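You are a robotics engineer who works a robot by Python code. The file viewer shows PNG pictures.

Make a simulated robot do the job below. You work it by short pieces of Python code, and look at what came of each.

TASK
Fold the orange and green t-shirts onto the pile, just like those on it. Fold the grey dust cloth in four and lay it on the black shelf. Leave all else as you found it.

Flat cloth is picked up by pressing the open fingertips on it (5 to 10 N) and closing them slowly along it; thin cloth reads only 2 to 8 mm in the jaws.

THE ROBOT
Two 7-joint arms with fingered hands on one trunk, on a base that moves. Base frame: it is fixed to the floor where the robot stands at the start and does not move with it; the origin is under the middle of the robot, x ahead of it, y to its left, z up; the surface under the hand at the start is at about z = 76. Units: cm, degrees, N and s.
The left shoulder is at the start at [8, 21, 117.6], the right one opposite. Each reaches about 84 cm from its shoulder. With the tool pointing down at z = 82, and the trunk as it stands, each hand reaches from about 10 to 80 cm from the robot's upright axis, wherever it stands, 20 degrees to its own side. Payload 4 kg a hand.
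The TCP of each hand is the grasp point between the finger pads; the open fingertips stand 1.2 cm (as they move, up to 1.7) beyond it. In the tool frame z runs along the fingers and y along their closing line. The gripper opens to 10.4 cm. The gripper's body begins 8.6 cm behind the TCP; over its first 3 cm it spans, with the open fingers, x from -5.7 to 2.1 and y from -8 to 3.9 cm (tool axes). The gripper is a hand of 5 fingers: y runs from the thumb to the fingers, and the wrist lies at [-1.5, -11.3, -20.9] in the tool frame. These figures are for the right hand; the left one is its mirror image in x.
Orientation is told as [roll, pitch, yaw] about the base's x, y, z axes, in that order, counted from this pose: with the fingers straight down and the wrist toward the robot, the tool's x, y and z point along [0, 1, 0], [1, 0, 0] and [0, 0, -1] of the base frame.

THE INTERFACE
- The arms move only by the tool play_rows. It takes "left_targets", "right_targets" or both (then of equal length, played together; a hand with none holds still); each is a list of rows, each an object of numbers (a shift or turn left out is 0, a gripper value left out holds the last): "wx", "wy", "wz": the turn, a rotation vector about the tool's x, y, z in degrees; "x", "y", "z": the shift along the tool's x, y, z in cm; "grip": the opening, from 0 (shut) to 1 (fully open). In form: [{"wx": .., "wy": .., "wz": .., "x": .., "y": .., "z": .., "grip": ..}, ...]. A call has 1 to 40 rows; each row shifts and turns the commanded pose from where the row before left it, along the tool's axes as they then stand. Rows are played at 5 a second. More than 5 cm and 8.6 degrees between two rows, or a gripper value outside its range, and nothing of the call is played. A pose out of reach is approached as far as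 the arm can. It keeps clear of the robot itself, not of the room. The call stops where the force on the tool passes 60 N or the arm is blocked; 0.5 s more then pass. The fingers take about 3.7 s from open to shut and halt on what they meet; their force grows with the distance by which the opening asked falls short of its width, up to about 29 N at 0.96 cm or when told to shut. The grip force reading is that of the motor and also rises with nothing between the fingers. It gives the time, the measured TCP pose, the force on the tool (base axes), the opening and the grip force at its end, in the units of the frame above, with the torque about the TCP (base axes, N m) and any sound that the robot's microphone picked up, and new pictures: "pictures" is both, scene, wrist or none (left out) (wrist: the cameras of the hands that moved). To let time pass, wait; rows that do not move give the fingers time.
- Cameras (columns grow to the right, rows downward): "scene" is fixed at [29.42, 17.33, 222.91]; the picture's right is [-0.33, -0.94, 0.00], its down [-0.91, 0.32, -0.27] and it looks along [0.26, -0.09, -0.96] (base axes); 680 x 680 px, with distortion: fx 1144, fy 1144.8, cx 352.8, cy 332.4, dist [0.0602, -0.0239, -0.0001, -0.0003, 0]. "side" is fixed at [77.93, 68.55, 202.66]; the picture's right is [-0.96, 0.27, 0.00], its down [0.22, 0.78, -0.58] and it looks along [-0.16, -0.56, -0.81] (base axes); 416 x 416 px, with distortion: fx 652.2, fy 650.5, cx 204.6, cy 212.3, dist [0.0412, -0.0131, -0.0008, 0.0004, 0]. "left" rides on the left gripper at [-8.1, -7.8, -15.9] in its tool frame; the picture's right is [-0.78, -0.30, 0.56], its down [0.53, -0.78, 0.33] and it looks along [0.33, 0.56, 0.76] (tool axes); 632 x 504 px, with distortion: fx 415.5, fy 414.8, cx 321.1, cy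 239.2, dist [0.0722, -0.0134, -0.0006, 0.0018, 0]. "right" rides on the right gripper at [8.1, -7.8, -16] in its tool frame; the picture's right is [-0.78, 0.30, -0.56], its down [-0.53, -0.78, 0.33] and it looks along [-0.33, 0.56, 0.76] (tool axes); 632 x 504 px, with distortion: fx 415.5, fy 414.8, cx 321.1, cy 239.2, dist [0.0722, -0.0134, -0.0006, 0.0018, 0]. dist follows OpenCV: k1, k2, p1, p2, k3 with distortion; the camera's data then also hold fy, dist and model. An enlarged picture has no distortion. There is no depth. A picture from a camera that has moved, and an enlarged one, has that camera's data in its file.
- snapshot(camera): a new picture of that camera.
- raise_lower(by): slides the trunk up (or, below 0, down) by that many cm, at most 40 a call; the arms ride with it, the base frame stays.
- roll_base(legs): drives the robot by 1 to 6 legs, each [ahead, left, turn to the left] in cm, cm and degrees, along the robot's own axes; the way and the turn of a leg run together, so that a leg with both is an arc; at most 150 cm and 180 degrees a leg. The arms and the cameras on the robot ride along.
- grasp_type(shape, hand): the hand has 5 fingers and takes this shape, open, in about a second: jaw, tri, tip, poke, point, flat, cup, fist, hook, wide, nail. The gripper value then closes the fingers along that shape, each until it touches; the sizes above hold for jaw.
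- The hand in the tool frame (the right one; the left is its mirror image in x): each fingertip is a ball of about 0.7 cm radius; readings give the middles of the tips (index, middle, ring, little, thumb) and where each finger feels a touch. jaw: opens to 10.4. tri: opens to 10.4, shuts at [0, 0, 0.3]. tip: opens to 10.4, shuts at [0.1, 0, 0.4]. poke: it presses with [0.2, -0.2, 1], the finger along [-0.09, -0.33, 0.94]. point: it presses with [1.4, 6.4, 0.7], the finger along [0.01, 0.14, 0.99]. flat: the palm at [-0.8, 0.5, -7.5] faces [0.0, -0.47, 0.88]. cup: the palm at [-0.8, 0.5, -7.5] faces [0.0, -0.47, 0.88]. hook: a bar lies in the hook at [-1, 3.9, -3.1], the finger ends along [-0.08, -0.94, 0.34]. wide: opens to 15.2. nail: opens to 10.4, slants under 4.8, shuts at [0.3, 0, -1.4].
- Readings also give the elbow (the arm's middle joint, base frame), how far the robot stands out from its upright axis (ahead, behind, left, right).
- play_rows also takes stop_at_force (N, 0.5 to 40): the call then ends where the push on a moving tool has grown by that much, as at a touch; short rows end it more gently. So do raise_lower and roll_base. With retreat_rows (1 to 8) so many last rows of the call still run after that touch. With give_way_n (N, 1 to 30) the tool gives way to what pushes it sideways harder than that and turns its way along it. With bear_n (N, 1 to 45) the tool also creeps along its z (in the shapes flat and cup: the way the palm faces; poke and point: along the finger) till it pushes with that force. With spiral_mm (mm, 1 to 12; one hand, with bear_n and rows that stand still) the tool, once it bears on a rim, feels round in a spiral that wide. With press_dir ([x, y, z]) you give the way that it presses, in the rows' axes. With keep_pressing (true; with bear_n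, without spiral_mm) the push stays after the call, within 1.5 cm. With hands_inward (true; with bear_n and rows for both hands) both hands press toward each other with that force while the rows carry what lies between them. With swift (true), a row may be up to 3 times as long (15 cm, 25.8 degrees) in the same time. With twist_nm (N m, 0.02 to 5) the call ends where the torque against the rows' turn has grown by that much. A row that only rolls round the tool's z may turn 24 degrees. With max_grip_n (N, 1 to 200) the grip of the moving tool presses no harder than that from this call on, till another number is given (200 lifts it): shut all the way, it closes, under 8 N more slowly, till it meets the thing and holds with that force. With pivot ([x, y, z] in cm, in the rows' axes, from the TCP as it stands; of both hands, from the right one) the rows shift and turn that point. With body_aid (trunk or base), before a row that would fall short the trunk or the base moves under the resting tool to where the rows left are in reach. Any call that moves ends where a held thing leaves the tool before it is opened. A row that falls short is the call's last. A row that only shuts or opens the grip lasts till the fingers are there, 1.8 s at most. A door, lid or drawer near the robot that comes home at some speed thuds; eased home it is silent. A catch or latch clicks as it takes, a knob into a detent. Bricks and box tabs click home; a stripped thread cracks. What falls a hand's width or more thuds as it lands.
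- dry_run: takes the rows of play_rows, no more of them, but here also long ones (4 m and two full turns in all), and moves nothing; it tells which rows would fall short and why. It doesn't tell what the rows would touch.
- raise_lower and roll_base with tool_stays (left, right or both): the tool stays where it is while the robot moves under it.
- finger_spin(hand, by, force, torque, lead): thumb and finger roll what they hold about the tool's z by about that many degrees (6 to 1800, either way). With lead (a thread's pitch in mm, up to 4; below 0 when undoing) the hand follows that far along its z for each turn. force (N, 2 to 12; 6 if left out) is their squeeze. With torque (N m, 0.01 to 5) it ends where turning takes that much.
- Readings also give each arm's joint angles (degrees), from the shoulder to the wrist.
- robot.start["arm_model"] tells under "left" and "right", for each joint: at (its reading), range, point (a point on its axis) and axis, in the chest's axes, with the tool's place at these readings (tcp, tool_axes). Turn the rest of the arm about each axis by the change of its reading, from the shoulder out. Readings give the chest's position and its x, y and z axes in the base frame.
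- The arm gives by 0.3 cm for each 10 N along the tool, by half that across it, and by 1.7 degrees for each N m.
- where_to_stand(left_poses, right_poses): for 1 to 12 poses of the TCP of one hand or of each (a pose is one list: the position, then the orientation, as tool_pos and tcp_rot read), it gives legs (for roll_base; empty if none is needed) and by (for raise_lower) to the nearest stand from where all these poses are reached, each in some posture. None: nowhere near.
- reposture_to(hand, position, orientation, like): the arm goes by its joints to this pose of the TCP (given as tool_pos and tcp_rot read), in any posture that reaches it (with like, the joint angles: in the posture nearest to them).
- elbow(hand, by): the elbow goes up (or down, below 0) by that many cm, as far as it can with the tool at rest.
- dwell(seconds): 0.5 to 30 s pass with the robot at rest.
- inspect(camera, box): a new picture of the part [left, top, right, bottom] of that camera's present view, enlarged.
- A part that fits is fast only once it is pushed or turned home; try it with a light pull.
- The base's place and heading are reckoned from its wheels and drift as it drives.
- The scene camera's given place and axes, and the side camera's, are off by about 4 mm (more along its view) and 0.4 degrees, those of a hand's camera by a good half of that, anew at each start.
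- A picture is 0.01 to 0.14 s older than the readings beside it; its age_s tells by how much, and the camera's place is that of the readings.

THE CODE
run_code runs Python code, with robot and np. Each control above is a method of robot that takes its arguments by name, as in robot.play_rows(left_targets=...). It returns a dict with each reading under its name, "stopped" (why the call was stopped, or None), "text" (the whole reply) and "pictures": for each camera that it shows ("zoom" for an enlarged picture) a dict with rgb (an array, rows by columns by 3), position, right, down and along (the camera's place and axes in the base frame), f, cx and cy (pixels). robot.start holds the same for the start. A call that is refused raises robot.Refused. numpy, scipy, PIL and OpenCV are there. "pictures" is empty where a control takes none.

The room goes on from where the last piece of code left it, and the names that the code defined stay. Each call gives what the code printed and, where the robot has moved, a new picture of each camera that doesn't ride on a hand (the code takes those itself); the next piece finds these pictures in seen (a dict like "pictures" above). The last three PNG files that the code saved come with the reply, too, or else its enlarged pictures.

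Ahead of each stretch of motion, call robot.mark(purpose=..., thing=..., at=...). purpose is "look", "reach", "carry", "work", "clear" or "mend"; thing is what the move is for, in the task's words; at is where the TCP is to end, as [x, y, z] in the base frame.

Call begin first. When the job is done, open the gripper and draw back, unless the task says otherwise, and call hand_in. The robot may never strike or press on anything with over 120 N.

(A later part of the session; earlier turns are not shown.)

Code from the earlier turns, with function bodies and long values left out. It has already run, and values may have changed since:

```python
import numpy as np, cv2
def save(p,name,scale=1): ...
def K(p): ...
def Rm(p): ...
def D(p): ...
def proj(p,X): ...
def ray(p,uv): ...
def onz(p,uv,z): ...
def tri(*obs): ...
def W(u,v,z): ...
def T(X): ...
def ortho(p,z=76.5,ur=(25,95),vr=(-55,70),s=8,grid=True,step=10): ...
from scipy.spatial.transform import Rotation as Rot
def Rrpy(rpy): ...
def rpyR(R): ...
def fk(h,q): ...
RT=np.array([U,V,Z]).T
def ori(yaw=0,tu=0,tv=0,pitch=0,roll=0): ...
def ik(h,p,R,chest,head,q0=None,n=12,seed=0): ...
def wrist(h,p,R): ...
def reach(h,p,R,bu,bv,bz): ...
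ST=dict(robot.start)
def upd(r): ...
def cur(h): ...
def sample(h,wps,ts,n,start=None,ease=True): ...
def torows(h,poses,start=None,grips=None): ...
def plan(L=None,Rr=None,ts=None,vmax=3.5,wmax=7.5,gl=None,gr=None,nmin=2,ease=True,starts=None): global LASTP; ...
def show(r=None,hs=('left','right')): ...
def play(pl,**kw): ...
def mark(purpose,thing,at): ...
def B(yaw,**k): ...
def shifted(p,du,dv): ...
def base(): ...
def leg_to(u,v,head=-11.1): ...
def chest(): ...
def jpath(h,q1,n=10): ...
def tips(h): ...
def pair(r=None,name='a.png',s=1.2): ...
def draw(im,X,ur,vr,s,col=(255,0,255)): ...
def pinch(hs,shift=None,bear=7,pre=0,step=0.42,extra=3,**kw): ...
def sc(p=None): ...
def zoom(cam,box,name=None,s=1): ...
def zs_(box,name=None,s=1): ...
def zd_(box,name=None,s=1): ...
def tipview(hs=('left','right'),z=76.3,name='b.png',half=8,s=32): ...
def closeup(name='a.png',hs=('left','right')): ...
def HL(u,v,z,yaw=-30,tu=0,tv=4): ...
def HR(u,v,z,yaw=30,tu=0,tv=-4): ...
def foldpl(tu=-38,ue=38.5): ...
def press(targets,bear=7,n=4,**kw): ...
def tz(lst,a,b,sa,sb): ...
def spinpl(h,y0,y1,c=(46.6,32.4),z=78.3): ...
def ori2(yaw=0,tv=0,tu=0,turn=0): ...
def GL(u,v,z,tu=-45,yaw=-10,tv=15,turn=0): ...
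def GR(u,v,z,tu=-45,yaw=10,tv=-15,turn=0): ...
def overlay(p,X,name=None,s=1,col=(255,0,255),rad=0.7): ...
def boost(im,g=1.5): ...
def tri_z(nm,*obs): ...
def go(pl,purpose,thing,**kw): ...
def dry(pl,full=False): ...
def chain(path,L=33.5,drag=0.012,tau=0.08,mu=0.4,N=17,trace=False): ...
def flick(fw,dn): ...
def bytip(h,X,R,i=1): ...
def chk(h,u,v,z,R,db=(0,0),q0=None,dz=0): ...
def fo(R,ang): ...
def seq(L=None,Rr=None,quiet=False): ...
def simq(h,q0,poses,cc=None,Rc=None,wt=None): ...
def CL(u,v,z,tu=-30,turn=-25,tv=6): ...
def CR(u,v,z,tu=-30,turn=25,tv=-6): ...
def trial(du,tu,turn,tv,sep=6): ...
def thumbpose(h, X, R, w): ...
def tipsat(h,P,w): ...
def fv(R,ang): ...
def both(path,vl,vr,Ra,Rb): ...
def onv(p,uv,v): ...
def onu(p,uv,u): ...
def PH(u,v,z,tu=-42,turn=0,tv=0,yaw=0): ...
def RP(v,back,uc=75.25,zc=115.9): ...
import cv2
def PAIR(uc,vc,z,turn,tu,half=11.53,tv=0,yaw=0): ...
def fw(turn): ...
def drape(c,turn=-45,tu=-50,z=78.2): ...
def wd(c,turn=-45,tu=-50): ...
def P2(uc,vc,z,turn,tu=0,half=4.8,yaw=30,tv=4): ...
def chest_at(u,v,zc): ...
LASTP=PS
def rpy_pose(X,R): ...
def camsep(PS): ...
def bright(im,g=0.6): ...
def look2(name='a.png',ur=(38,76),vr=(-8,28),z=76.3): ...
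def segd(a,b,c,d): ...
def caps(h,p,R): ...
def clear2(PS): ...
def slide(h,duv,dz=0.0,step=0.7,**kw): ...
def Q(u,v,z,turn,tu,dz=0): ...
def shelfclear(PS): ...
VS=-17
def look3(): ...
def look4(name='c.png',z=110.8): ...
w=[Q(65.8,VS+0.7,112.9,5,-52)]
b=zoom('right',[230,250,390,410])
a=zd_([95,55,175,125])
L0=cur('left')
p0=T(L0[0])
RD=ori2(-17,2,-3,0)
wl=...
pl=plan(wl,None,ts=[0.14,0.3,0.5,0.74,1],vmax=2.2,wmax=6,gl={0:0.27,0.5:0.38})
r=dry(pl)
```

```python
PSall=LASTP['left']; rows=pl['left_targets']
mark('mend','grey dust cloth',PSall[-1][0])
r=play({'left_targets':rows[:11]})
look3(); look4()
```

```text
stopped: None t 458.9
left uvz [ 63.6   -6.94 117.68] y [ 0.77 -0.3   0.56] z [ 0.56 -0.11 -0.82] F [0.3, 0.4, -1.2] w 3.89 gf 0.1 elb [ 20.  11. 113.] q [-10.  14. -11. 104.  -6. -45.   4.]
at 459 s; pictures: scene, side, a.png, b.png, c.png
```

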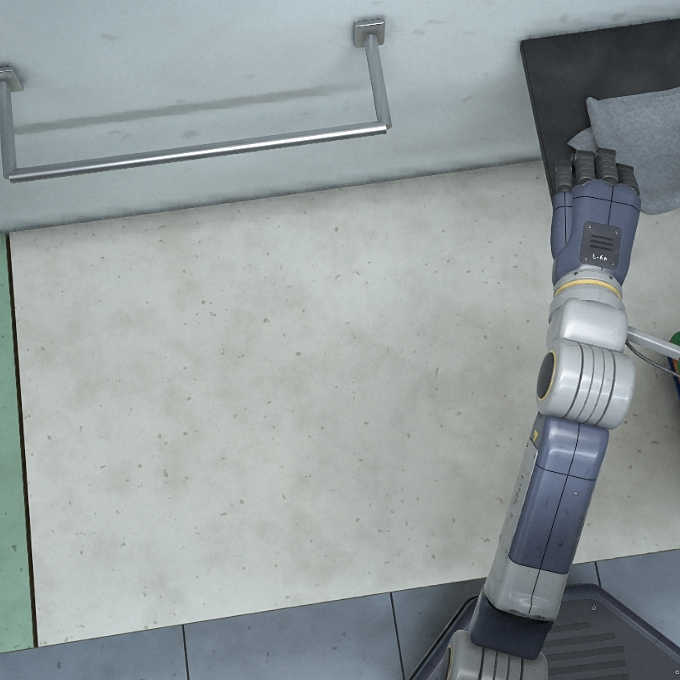

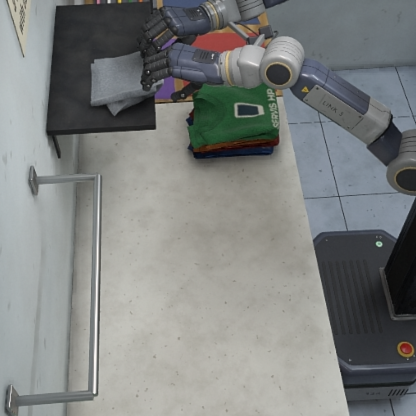

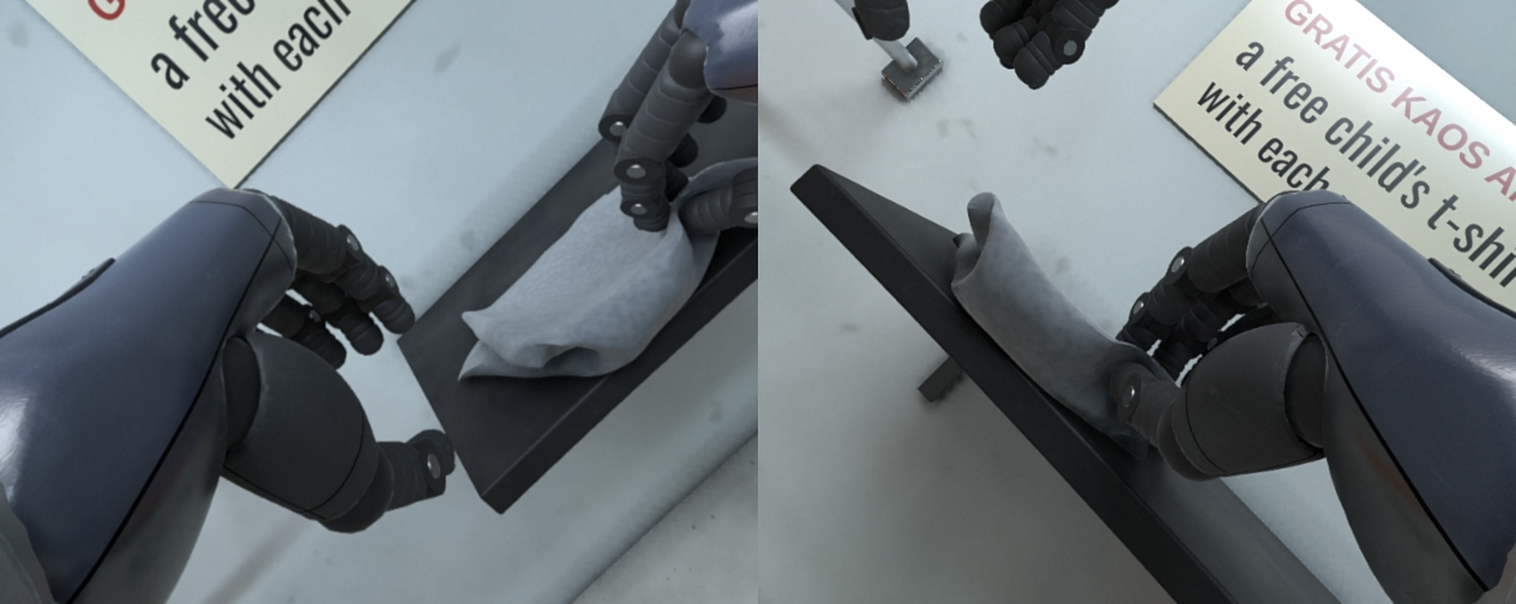

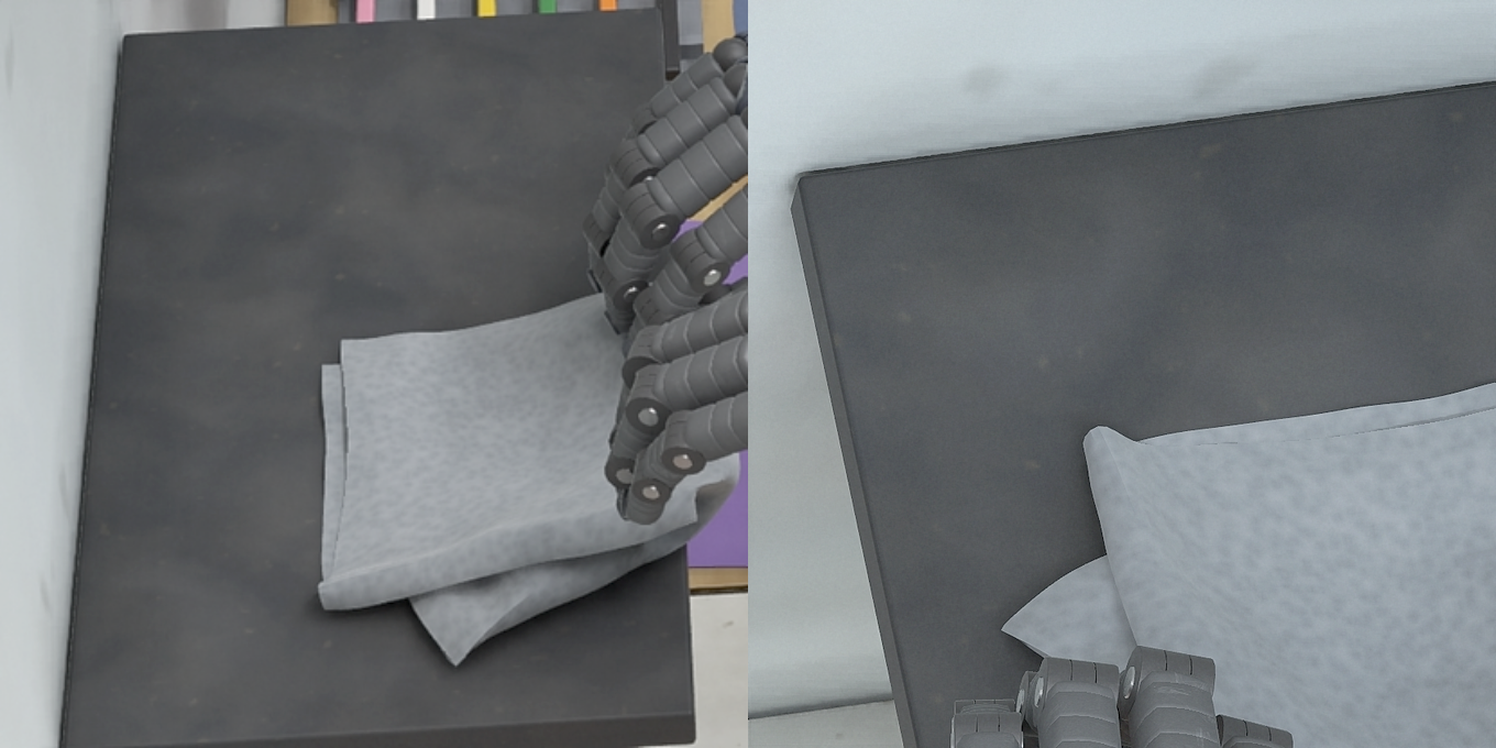

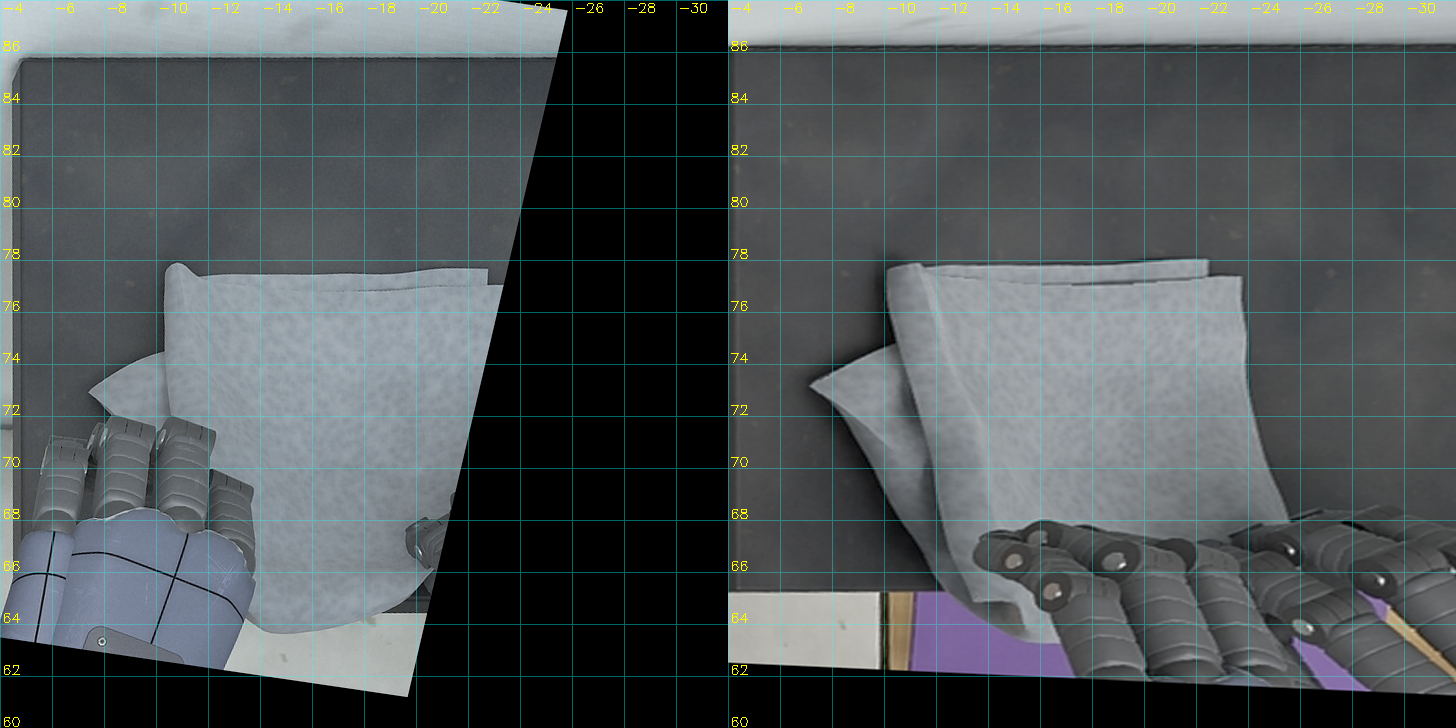

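```python
wl=[(W(69.5,-7.6,118.3),ori2(-18,4,-17,0)),(W(74.5,-9.5,114.2),RD)]
pl=plan(wl,None,vmax=2.2,wmax=6)
print(clear2({'left':LASTP['left'],'right':[cur('right')]*len(LASTP['left'])}))
r=go(pl,'mend','grey dust cloth')
a,b=pair(name='a.png')
tipview(hs=('left',),z=110.9,name='b.png',half=8,s=45)
print(np.round([T(x) for x in tips('left')],2))
```

```text
8.55672436704942
8 rows: every row is in reach
stopped: None t 461.0
left uvz [ 74.5   -9.47 114.2 ] y [ 0.95 -0.29  0.06] z [ 0.06 -0.03 -1.  ] F [-0.4, 0.4, 0.0] w 3.89 gf 0.1 elb [ 37.   6. 123.] q [-12.  53. -10.  56.   6. -67.   5.]
[[ 76.98 -10.8  113.94]
 [ 77.31  -9.14 114.01]
 [ 78.04  -7.67 114.22]
 [ 78.44  -6.13 115.46]
 [ 71.82  -8.67 113.66]]
at 461 s; pictures: scene, side, a.png, b.png
```

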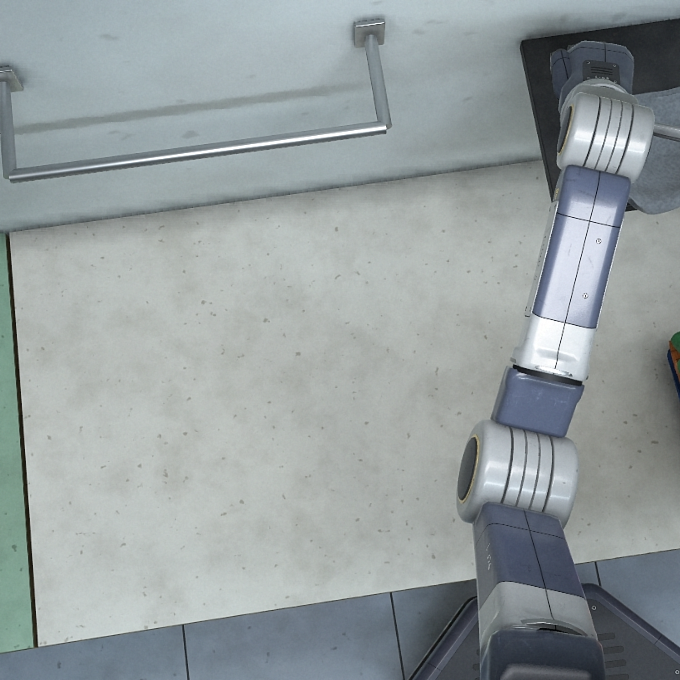

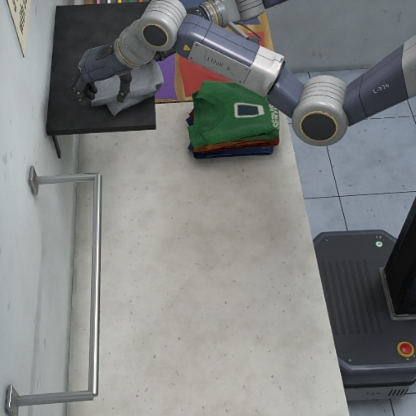

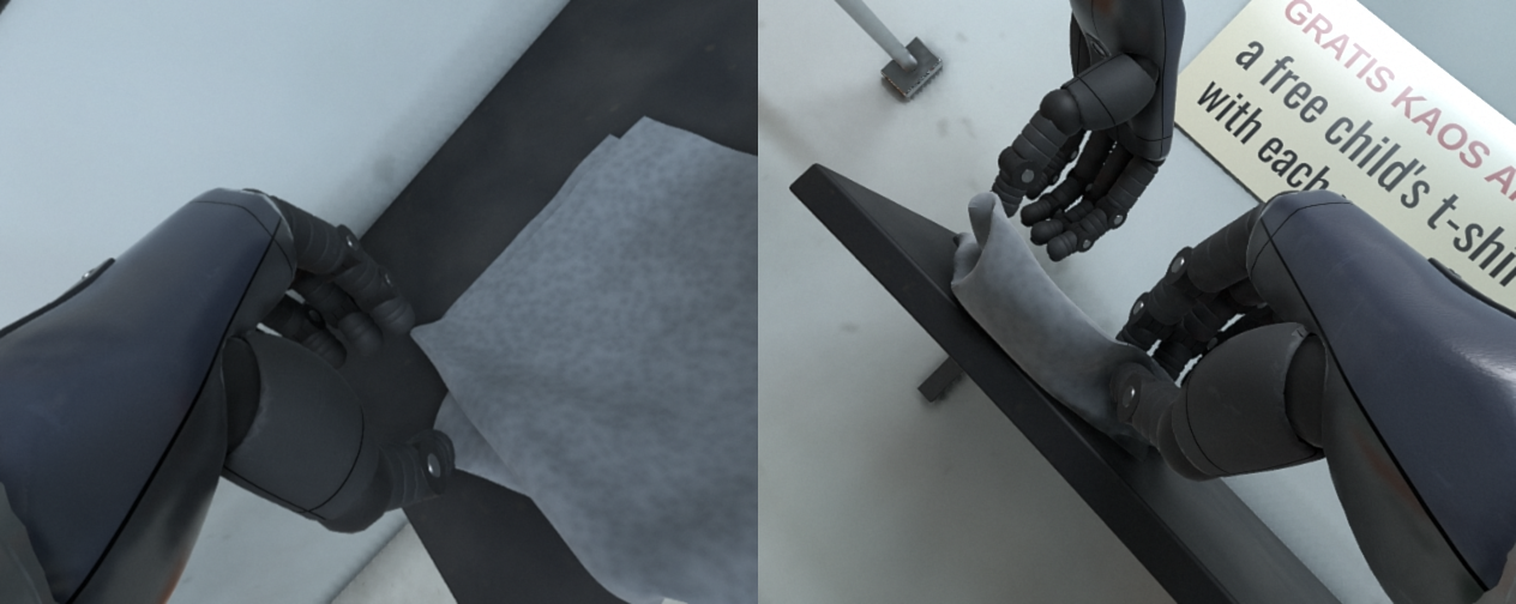

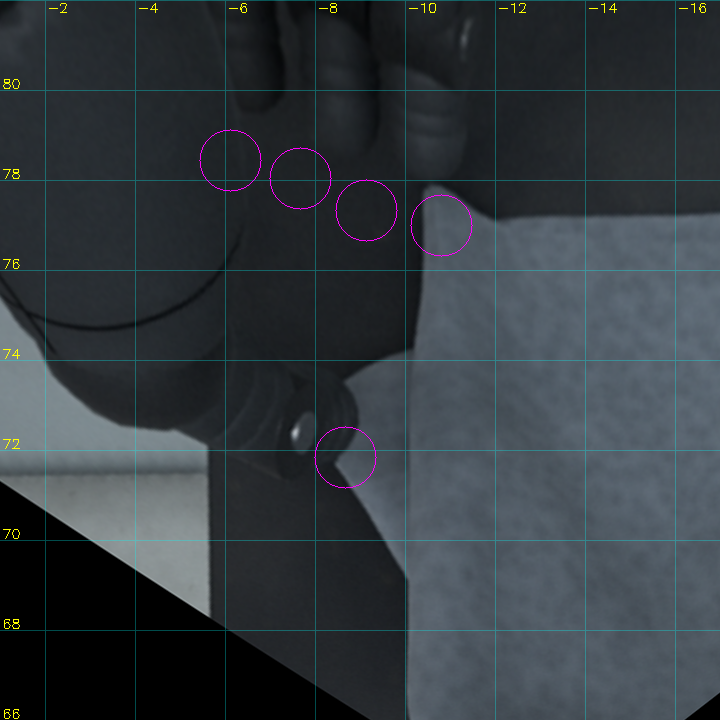

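```python
RD=ori2(-17,1,1,0)
tl=W(74.35,-9.62,112.5)
print(tipsat('left',(tl,RD),3.5))
pl=plan([(tl,RD)],None,vmax=0.8,wmax=3,gl=0.335)
r=go(pl,'mend','grey dust cloth')
r=press({'left':W(74.35,-9.62,111.9)},bear=5.5,n=4)
print(np.round([T(x) for x in tips('left')],2), r.get('left_touch'), r.get('left_mean force'))
a,b=pair(name='a.png')
tipview(hs=('left',),z=110.9,name='b.png',half=8,s=45)
a=zd_([60,50,170,140]); save(bright(a['rgb'],0.6),'c.png',2)
```

```text
[[ 76.51 -10.92 112.08]
 [ 77.01  -9.29 112.05]
 [ 71.91  -8.88 112.28]]
3 rows: every row is in reach
stopped: None t 461.8
left uvz [ 74.37  -9.64 112.55] y [ 0.96 -0.29 -0.01] z [-0.02 -0.02 -1.  ] F [0.1, 1.3, 1.3] w 3.49 gf 0.1 elb [ 37.   6. 124.] q [-13.  55. -10.  50.   7. -68.   5.]
stopped: None t 463.2
left uvz [ 74.37  -9.66 111.35] y [ 0.96 -0.29 -0.01] z [-0.01 -0.02 -1.  ] F [0.7, 0.2, 2.3] w 3.49 gf 0.1 elb [ 37.   6. 124.] q [-13.  54. -10.  49.   7. -66.   5.]
[[ 76.49 -10.87 110.99]
 [ 77.03  -9.37 110.94]
 [ 77.54  -7.73 111.16]
 [ 78.24  -6.26 112.44]
 [ 71.99  -9.   111.05]] None [0.73, 0.27, 1.15]
at 464 s; pictures: scene, side, a.png, b.png, c.png
```

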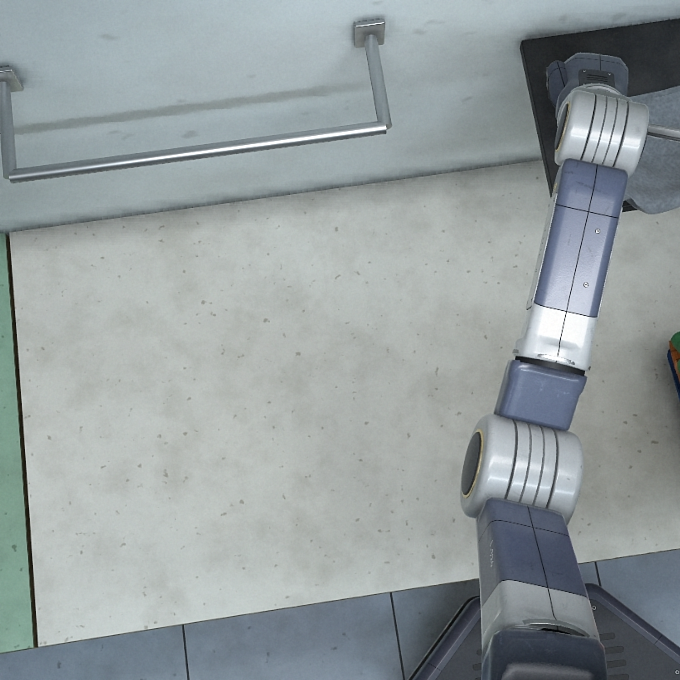

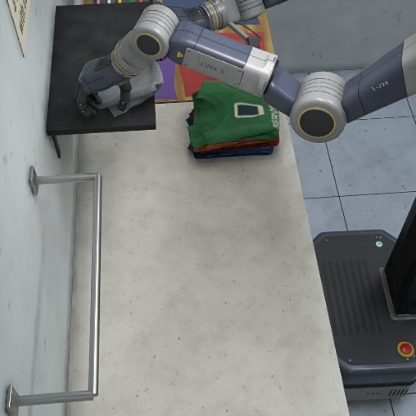

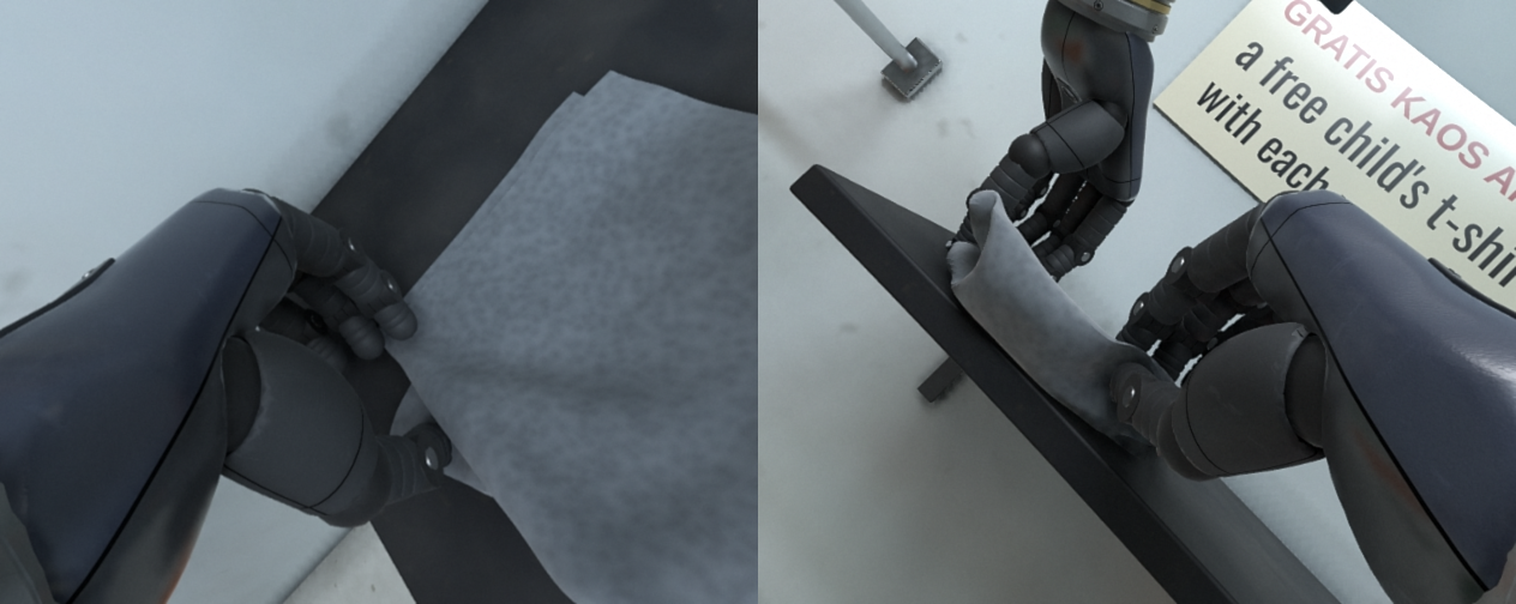

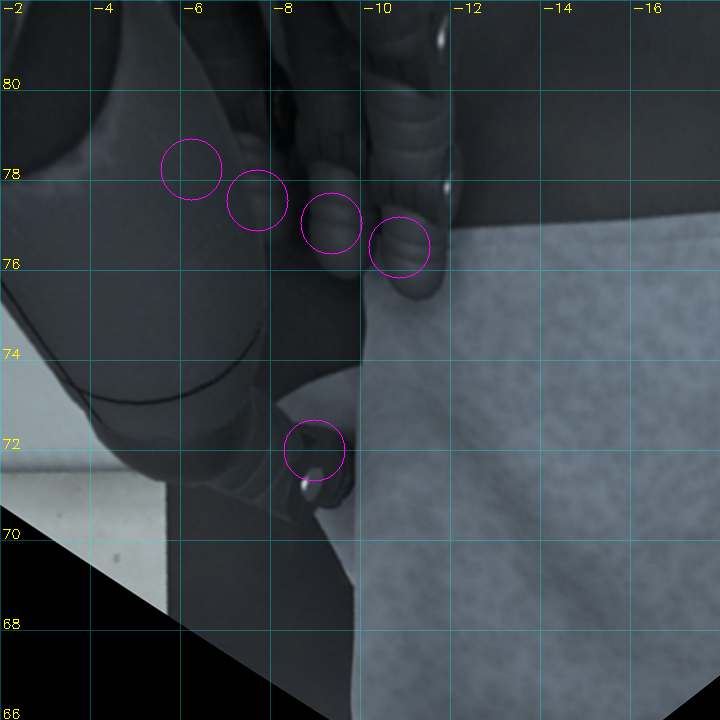

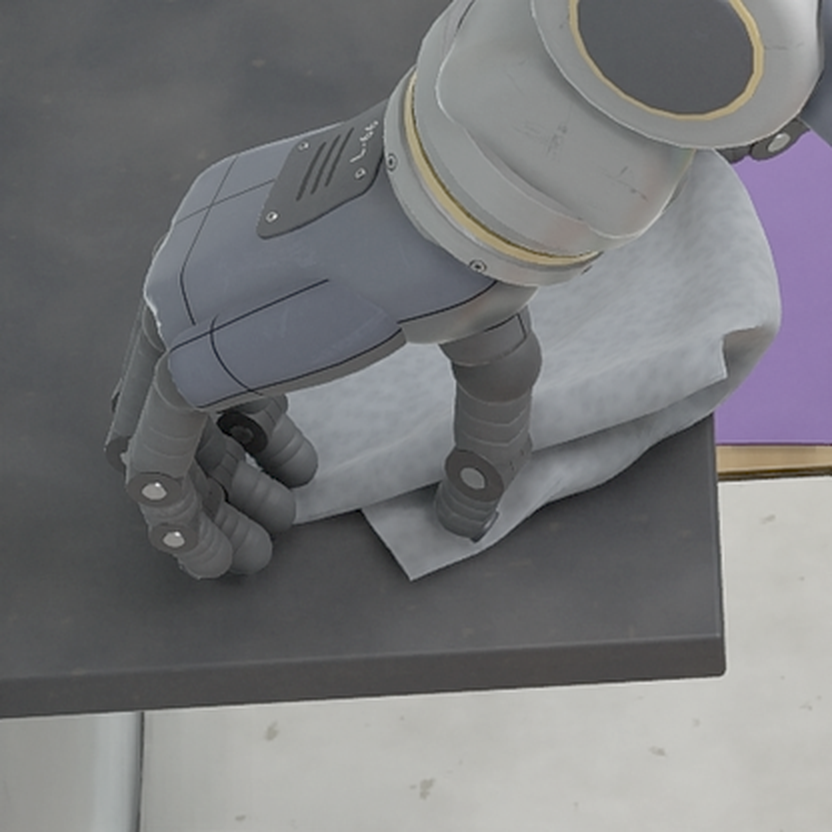

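```python
p,R=cur('left'); w0=3.49
I=p+R@np.array([-0.6,w0/2+0.7,0.4])
poses=[(p,R)]*3; g={}
n=8; wend=0.3
for i in range(1,n+1):
    w_=w0+(wend-w0)*i/n
    Rk=Rot.from_euler('z',-14*i/n,degrees=True).as_matrix()@R
    poses.append((I-Rk@np.array([-0.6,w_/2+0.7,0.4]),Rk)); g[len(poses)-1]=w_/10.4
poses+= [poses[-1]]*2
print(tipsat('left',poses[-1],wend), clear2({'left':poses,'right':[cur('right')]*len(poses)}))
rows=torows('left',poses,None,g)
print(robot.dry_run(left_targets=rows)['text'][:200])
mark('mend','grey dust cloth',poses[-1][0])
r=upd(robot.play_rows(left_targets=rows,bear_n=5.5,max_grip_n=6)); show(r,['left'])
print(np.round([T(x) for x in tips('left')],2), r.get('left_touch'), r.get('left_mean force'))
a,b=pair(name='a.png')
look4('b.png')
a=zd_([60,50,170,140]); save(bright(a['rgb'],0.6),'c.png',2)
```

```text
[[ 76.53 -10.96 110.95]
 [ 77.4   -9.5  110.9 ]
 [ 75.3   -9.51 111.1 ]] 7.1969518536723065
every row is in reach
left fingertips at the last pose, as now bent (base frame): [[74.1, -26.5, 110.8], [75.4, -25.3, 110.7], [76.5, -24.0, 111.0], [77.7, -23.0, 112.3], [70.9, -22.7, 110.9]]
stopped: None t 467.4
left uvz [ 76.16 -10.04 111.19] y [ 0.86 -0.52 -0.01] z [-0.02 -0.02 -1.  ] F [-0.4, 0.7, 5.2] w 1.64 gf 6.1 elb [ 39.   6. 127.] q [-11.  61.  -8.  37.  18. -62. -16.]
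[[ 76.76 -11.17 110.85]
 [ 77.89  -9.78 110.91]
 [ 78.57  -8.16 111.16]
 [ 79.34  -7.09 112.23]
 [ 75.24  -9.65 111.09]] None [-0.87, 0.76, 4.82]
at 468 s; pictures: scene, side, a.png, b.png, c.png
```

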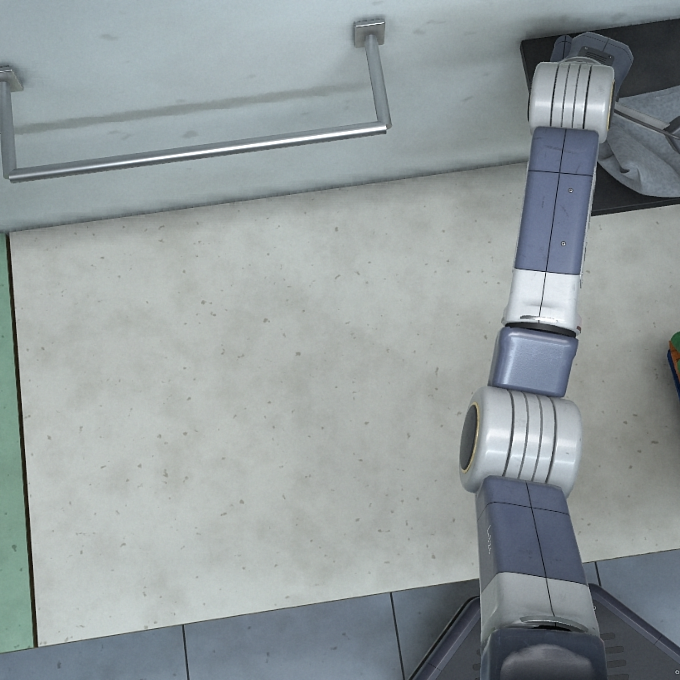

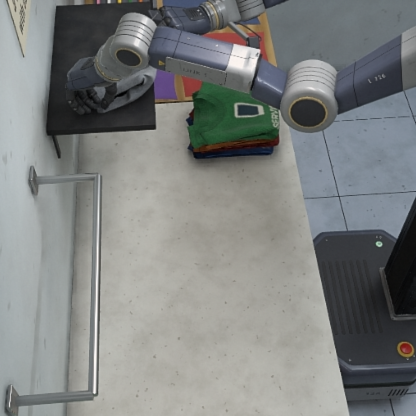

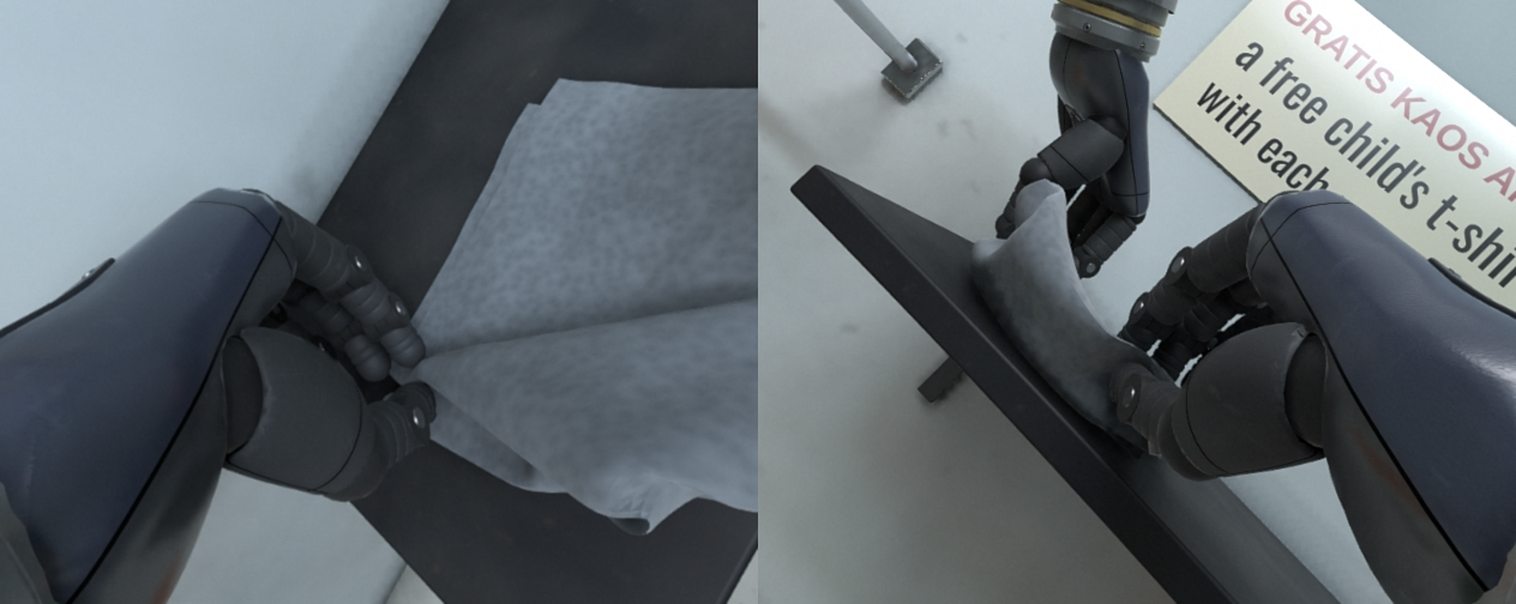

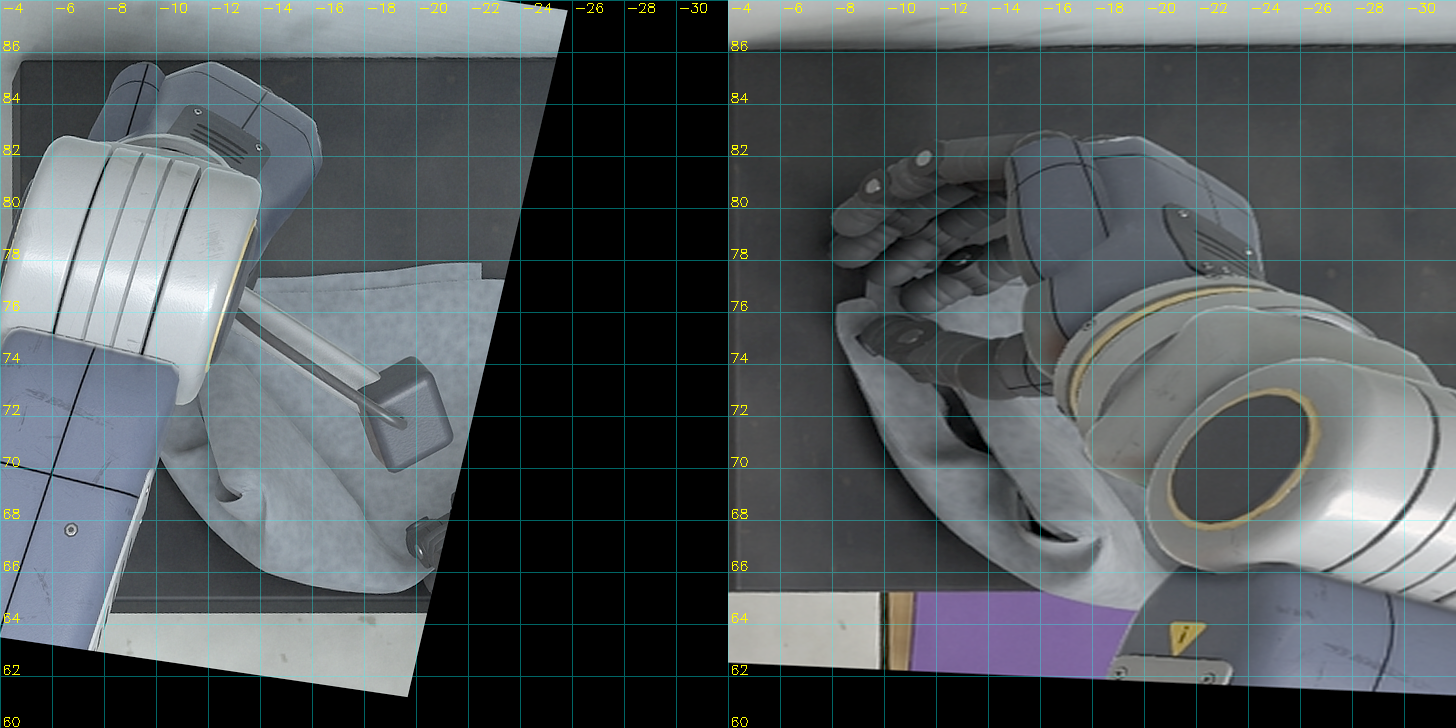

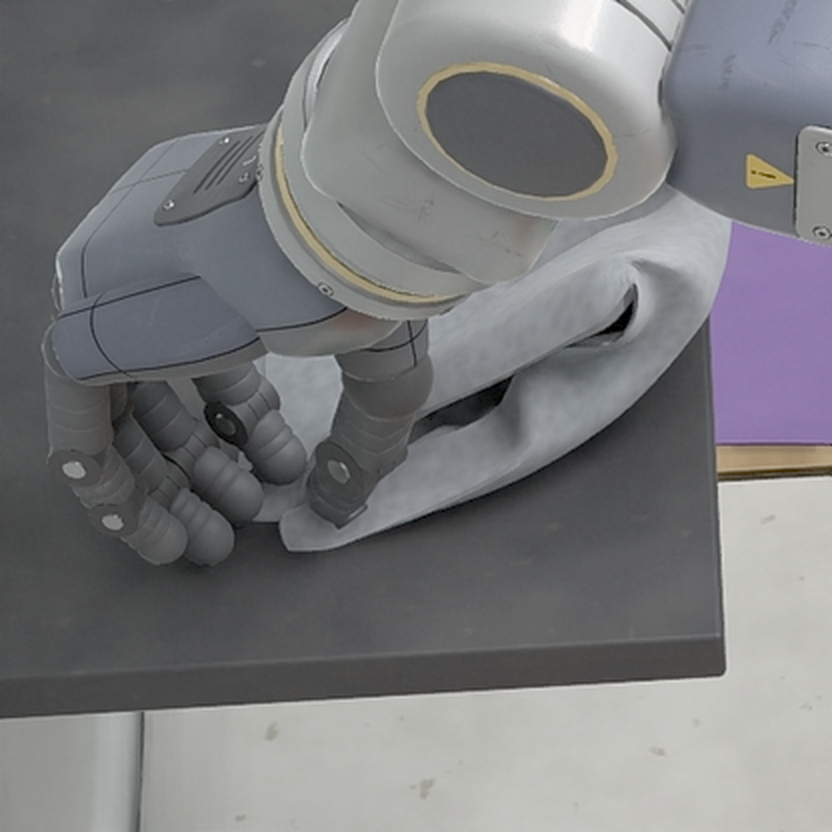

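```python
A=zs_([560,70,680,220]); B_=zd_([70,40,170,140])
print(A['rgb'].shape,B_['rgb'].shape)
save(np.hstack([bright(A['rgb'],0.7),bright(cv2.resize(B_['rgb'],(680,680)),0.7)]),'a.png',1.2)
Lz=zoom('left',[300,40,632,504]); Rz=zoom('right',[120,110,380,400])
save(bright(Lz['rgb'],0.55),'b.png',1.6); save(bright(Rz['rgb'],0.5),'c.png',1.6)
```

```text
(680, 680, 3) (416, 416, 3)
at 468 s; pictures: a.png, b.png, c.png
```

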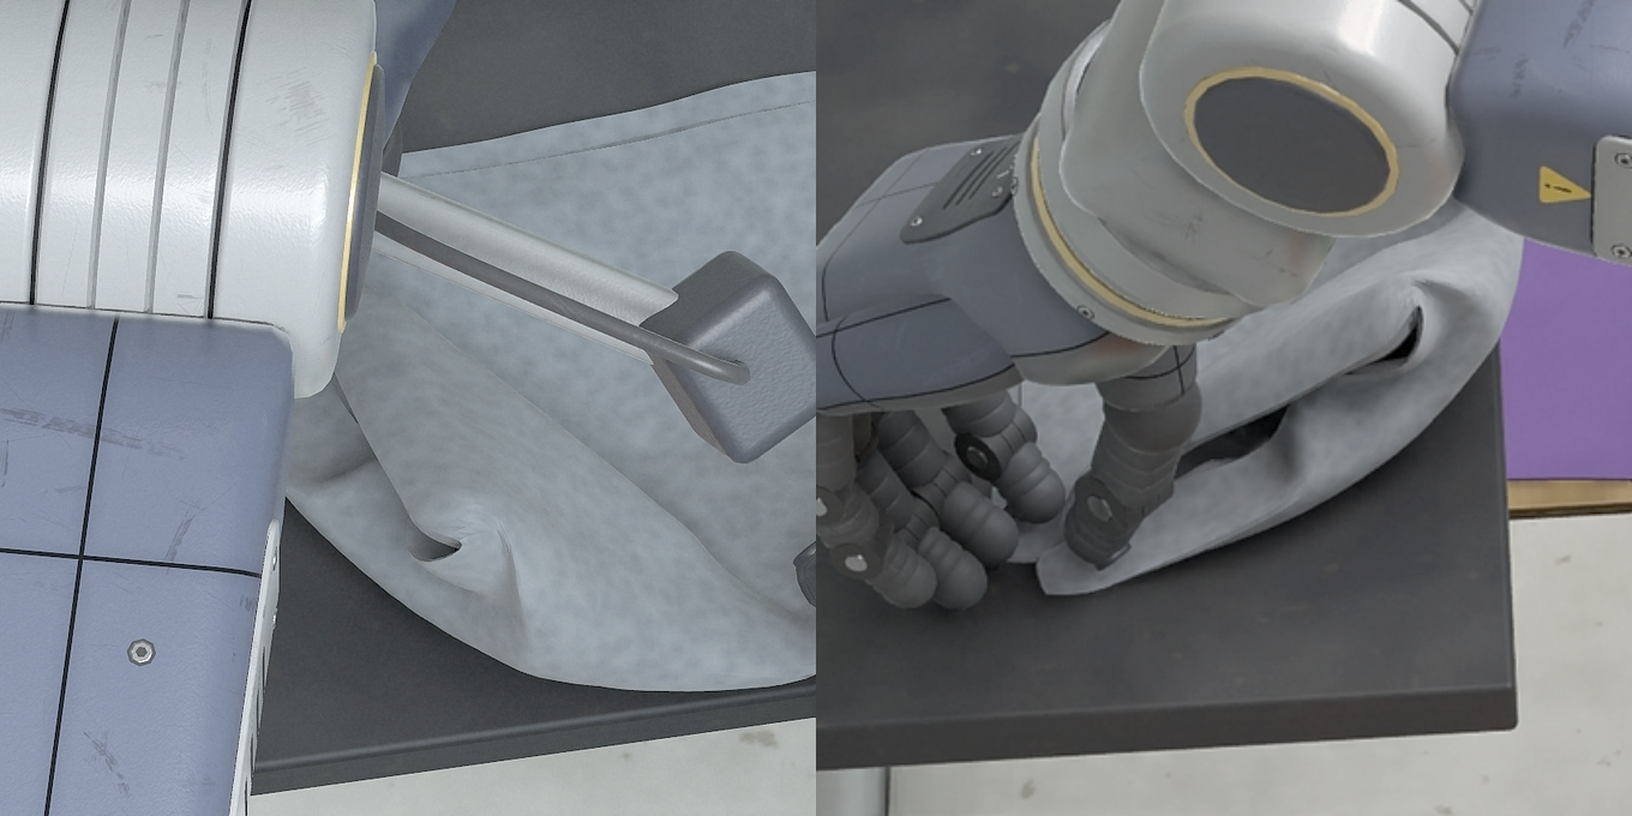

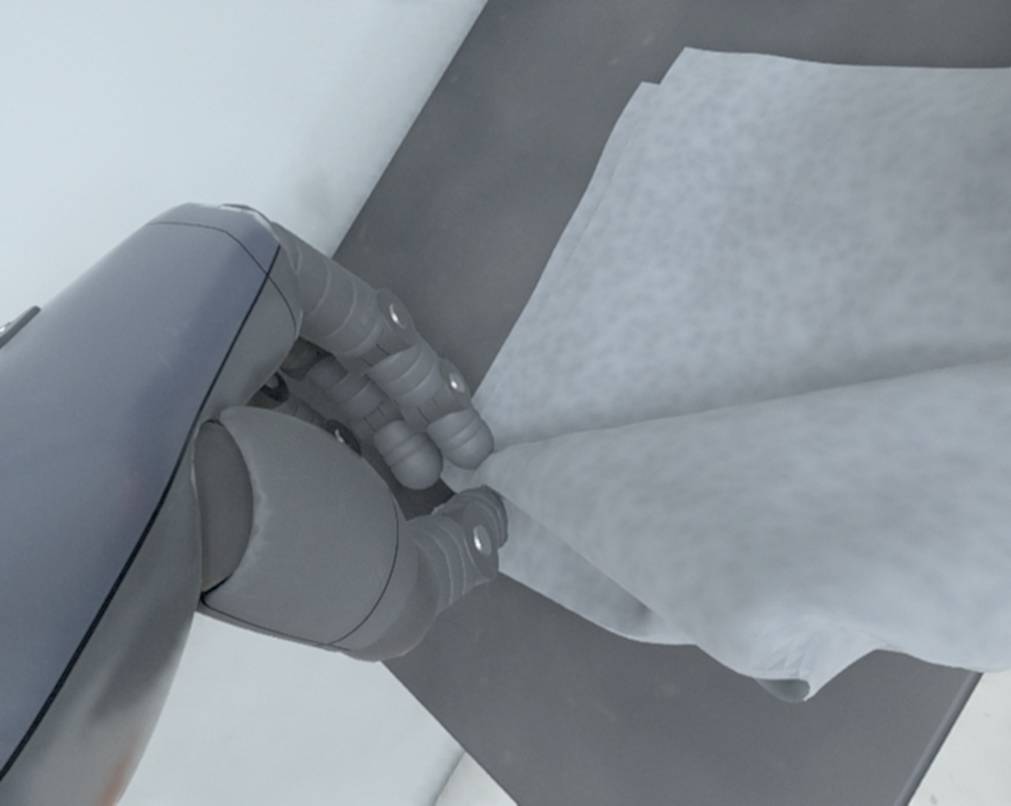

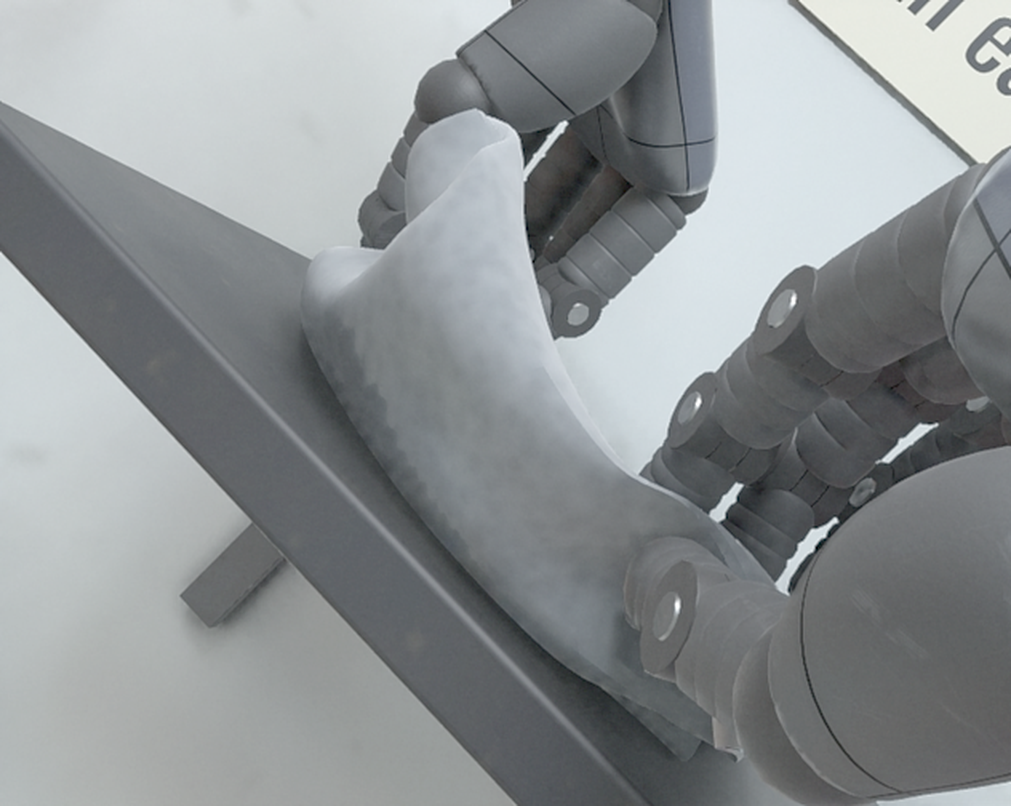

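```python
sB=1.2*680/416
tz([('P0 slit end',(462,543),(1420-816,312)),('top edge at slit',(420,535),(1340-816,375)),('bump',(355,450),(1290-816,440))],A,B_,1.2,sB)
tz([('tip',(805,697),(487,113))],Lz,Rz,1.6,1.6)
```

```text
P0 slit end [ 66.93 -11.7  115.84] [0.02, 0.02]
top edge at slit [ 68.63 -11.96 113.39] [0.43, 0.43]
bump [ 70.34 -11.09 112.61] [0.08, 0.08]
tip [ 66.74 -11.73 116.32] [0.28, 0.28]
at 468 s; pictures: none, as the robot has not moved
```

```python
def from_yz(y,z):
    y=np.array(y,float); z=np.array(z,float); z/=np.linalg.norm(z); y-=z*(y@z); y/=np.linalg.norm(y)
    return RT@np.array([np.cross(y,z),y,z]).T
print(np.round(RT.T@cur('left')[1],2))
RC=from_yz((0.70,-0.53,0.48),(0.5,-0.15,-0.85))
tipP=np.array([66.8,-11.7,116.1]); zc=RT.T@RC[:,2]
L0=cur('left'); p0=T(L0[0])
wl=[(W(p0[0]-0.5,p0[1]+0.3,p0[2]+0.9),L0[1]),(W(p0[0]-1.0,p0[1]+1.0,p0[2]+5),L0[1]),(W(70.5,-9.5,121),Rot.from_matrix([L0[1],RC]).mean().as_matrix()),(W(*(tipP-zc*3.6)),RC)]
pl=plan(wl,None,ts=[0.2,0.42,0.7,1],vmax=2.0,wmax=6,gl=0.34)
print([round(float(clear2({'left':[a],'right':[cur('right')]})),1) for a in LASTP['left']])
print(np.round([tipsat('left',P,3.5)[2] for P in LASTP['left']],1))
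r=dry(pl)
```

```text
[[ 0.51  0.86 -0.02]
 [ 0.86 -0.52 -0.02]
 [-0.03 -0.01 -1.  ]]
[8.6, 8.7, 8.9, 9.2, 9.5, 9.6, 9.7, 9.9, 9.8, 9.6, 9.3, 8.8, 8.3, 7.7, 7.1, 6.5, 6.0, 5.5]
[[ 73.9  -8.7 111. ]
 [ 73.8  -8.6 111.1]
 [ 73.7  -8.6 111.3]
 [ 73.5  -8.5 111.7]
 [ 73.4  -8.3 112.2]
 [ 73.3  -8.1 113.3]
 [ 73.1  -7.9 114.8]
 [ 72.9  -7.7 116.1]
 [ 72.2  -7.7 117.5]
 [ 71.   -7.8 118.8]
 [ 69.6  -8.  119.8]
 [ 68.4  -8.2 120.1]
 [ 67.4  -8.4 119.9]
 [ 66.4  -8.7 119.7]
 [ 65.5  -9.  119.4]
 [ 64.7  -9.3 118.9]
 [ 64.   -9.6 118.3]
 [ 63.4  -9.9 117.7]]
18 rows: every row is in reach
at 468 s; pictures: scene, side
```

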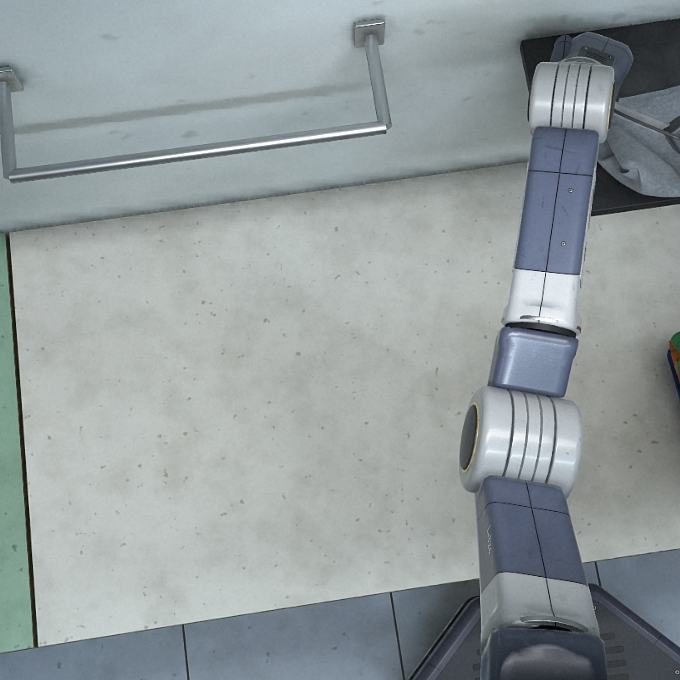

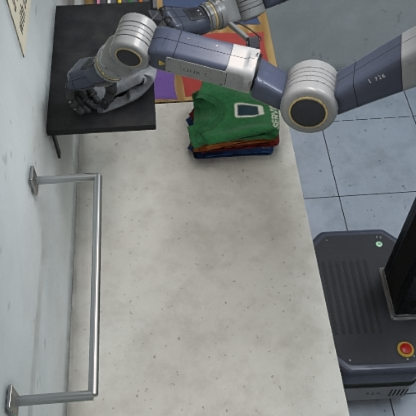

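```python
pl=plan(wl,None,ts=[0.14,0.38,0.68,1],vmax=2.0,wmax=6,gl={0.1:0.34})
r=go(pl,'mend','grey dust cloth')
a,b=pair(name='a.png')
A=zs_([560,70,680,220]); B_=zd_([70,30,180,140])
save(np.hstack([bright(A['rgb'],0.7),bright(cv2.resize(B_['rgb'],(680,680)),0.7)]),'b.png',1.2)
print(np.round([T(x) for x in tips('left')],2))
```

```text
17 rows: every row is in reach
stopped: None t 471.6
left uvz [ 64.98 -11.07 118.75] y [ 0.69 -0.53  0.49] z [ 0.5  -0.15 -0.85] F [1.2, 0.9, -1.9] w 3.31 gf 0.2 elb [ 24.  10. 115.] q [-10.  23. -12.  97.  10. -53. -15.]
[[ 66.6  -12.98 119.52]
 [ 67.42 -11.5  119.84]
 [ 68.23 -10.08 120.4 ]
 [ 68.5   -8.71 121.77]
 [ 63.32  -9.75 117.25]]
at 472 s; pictures: scene, side, a.png, b.png
```

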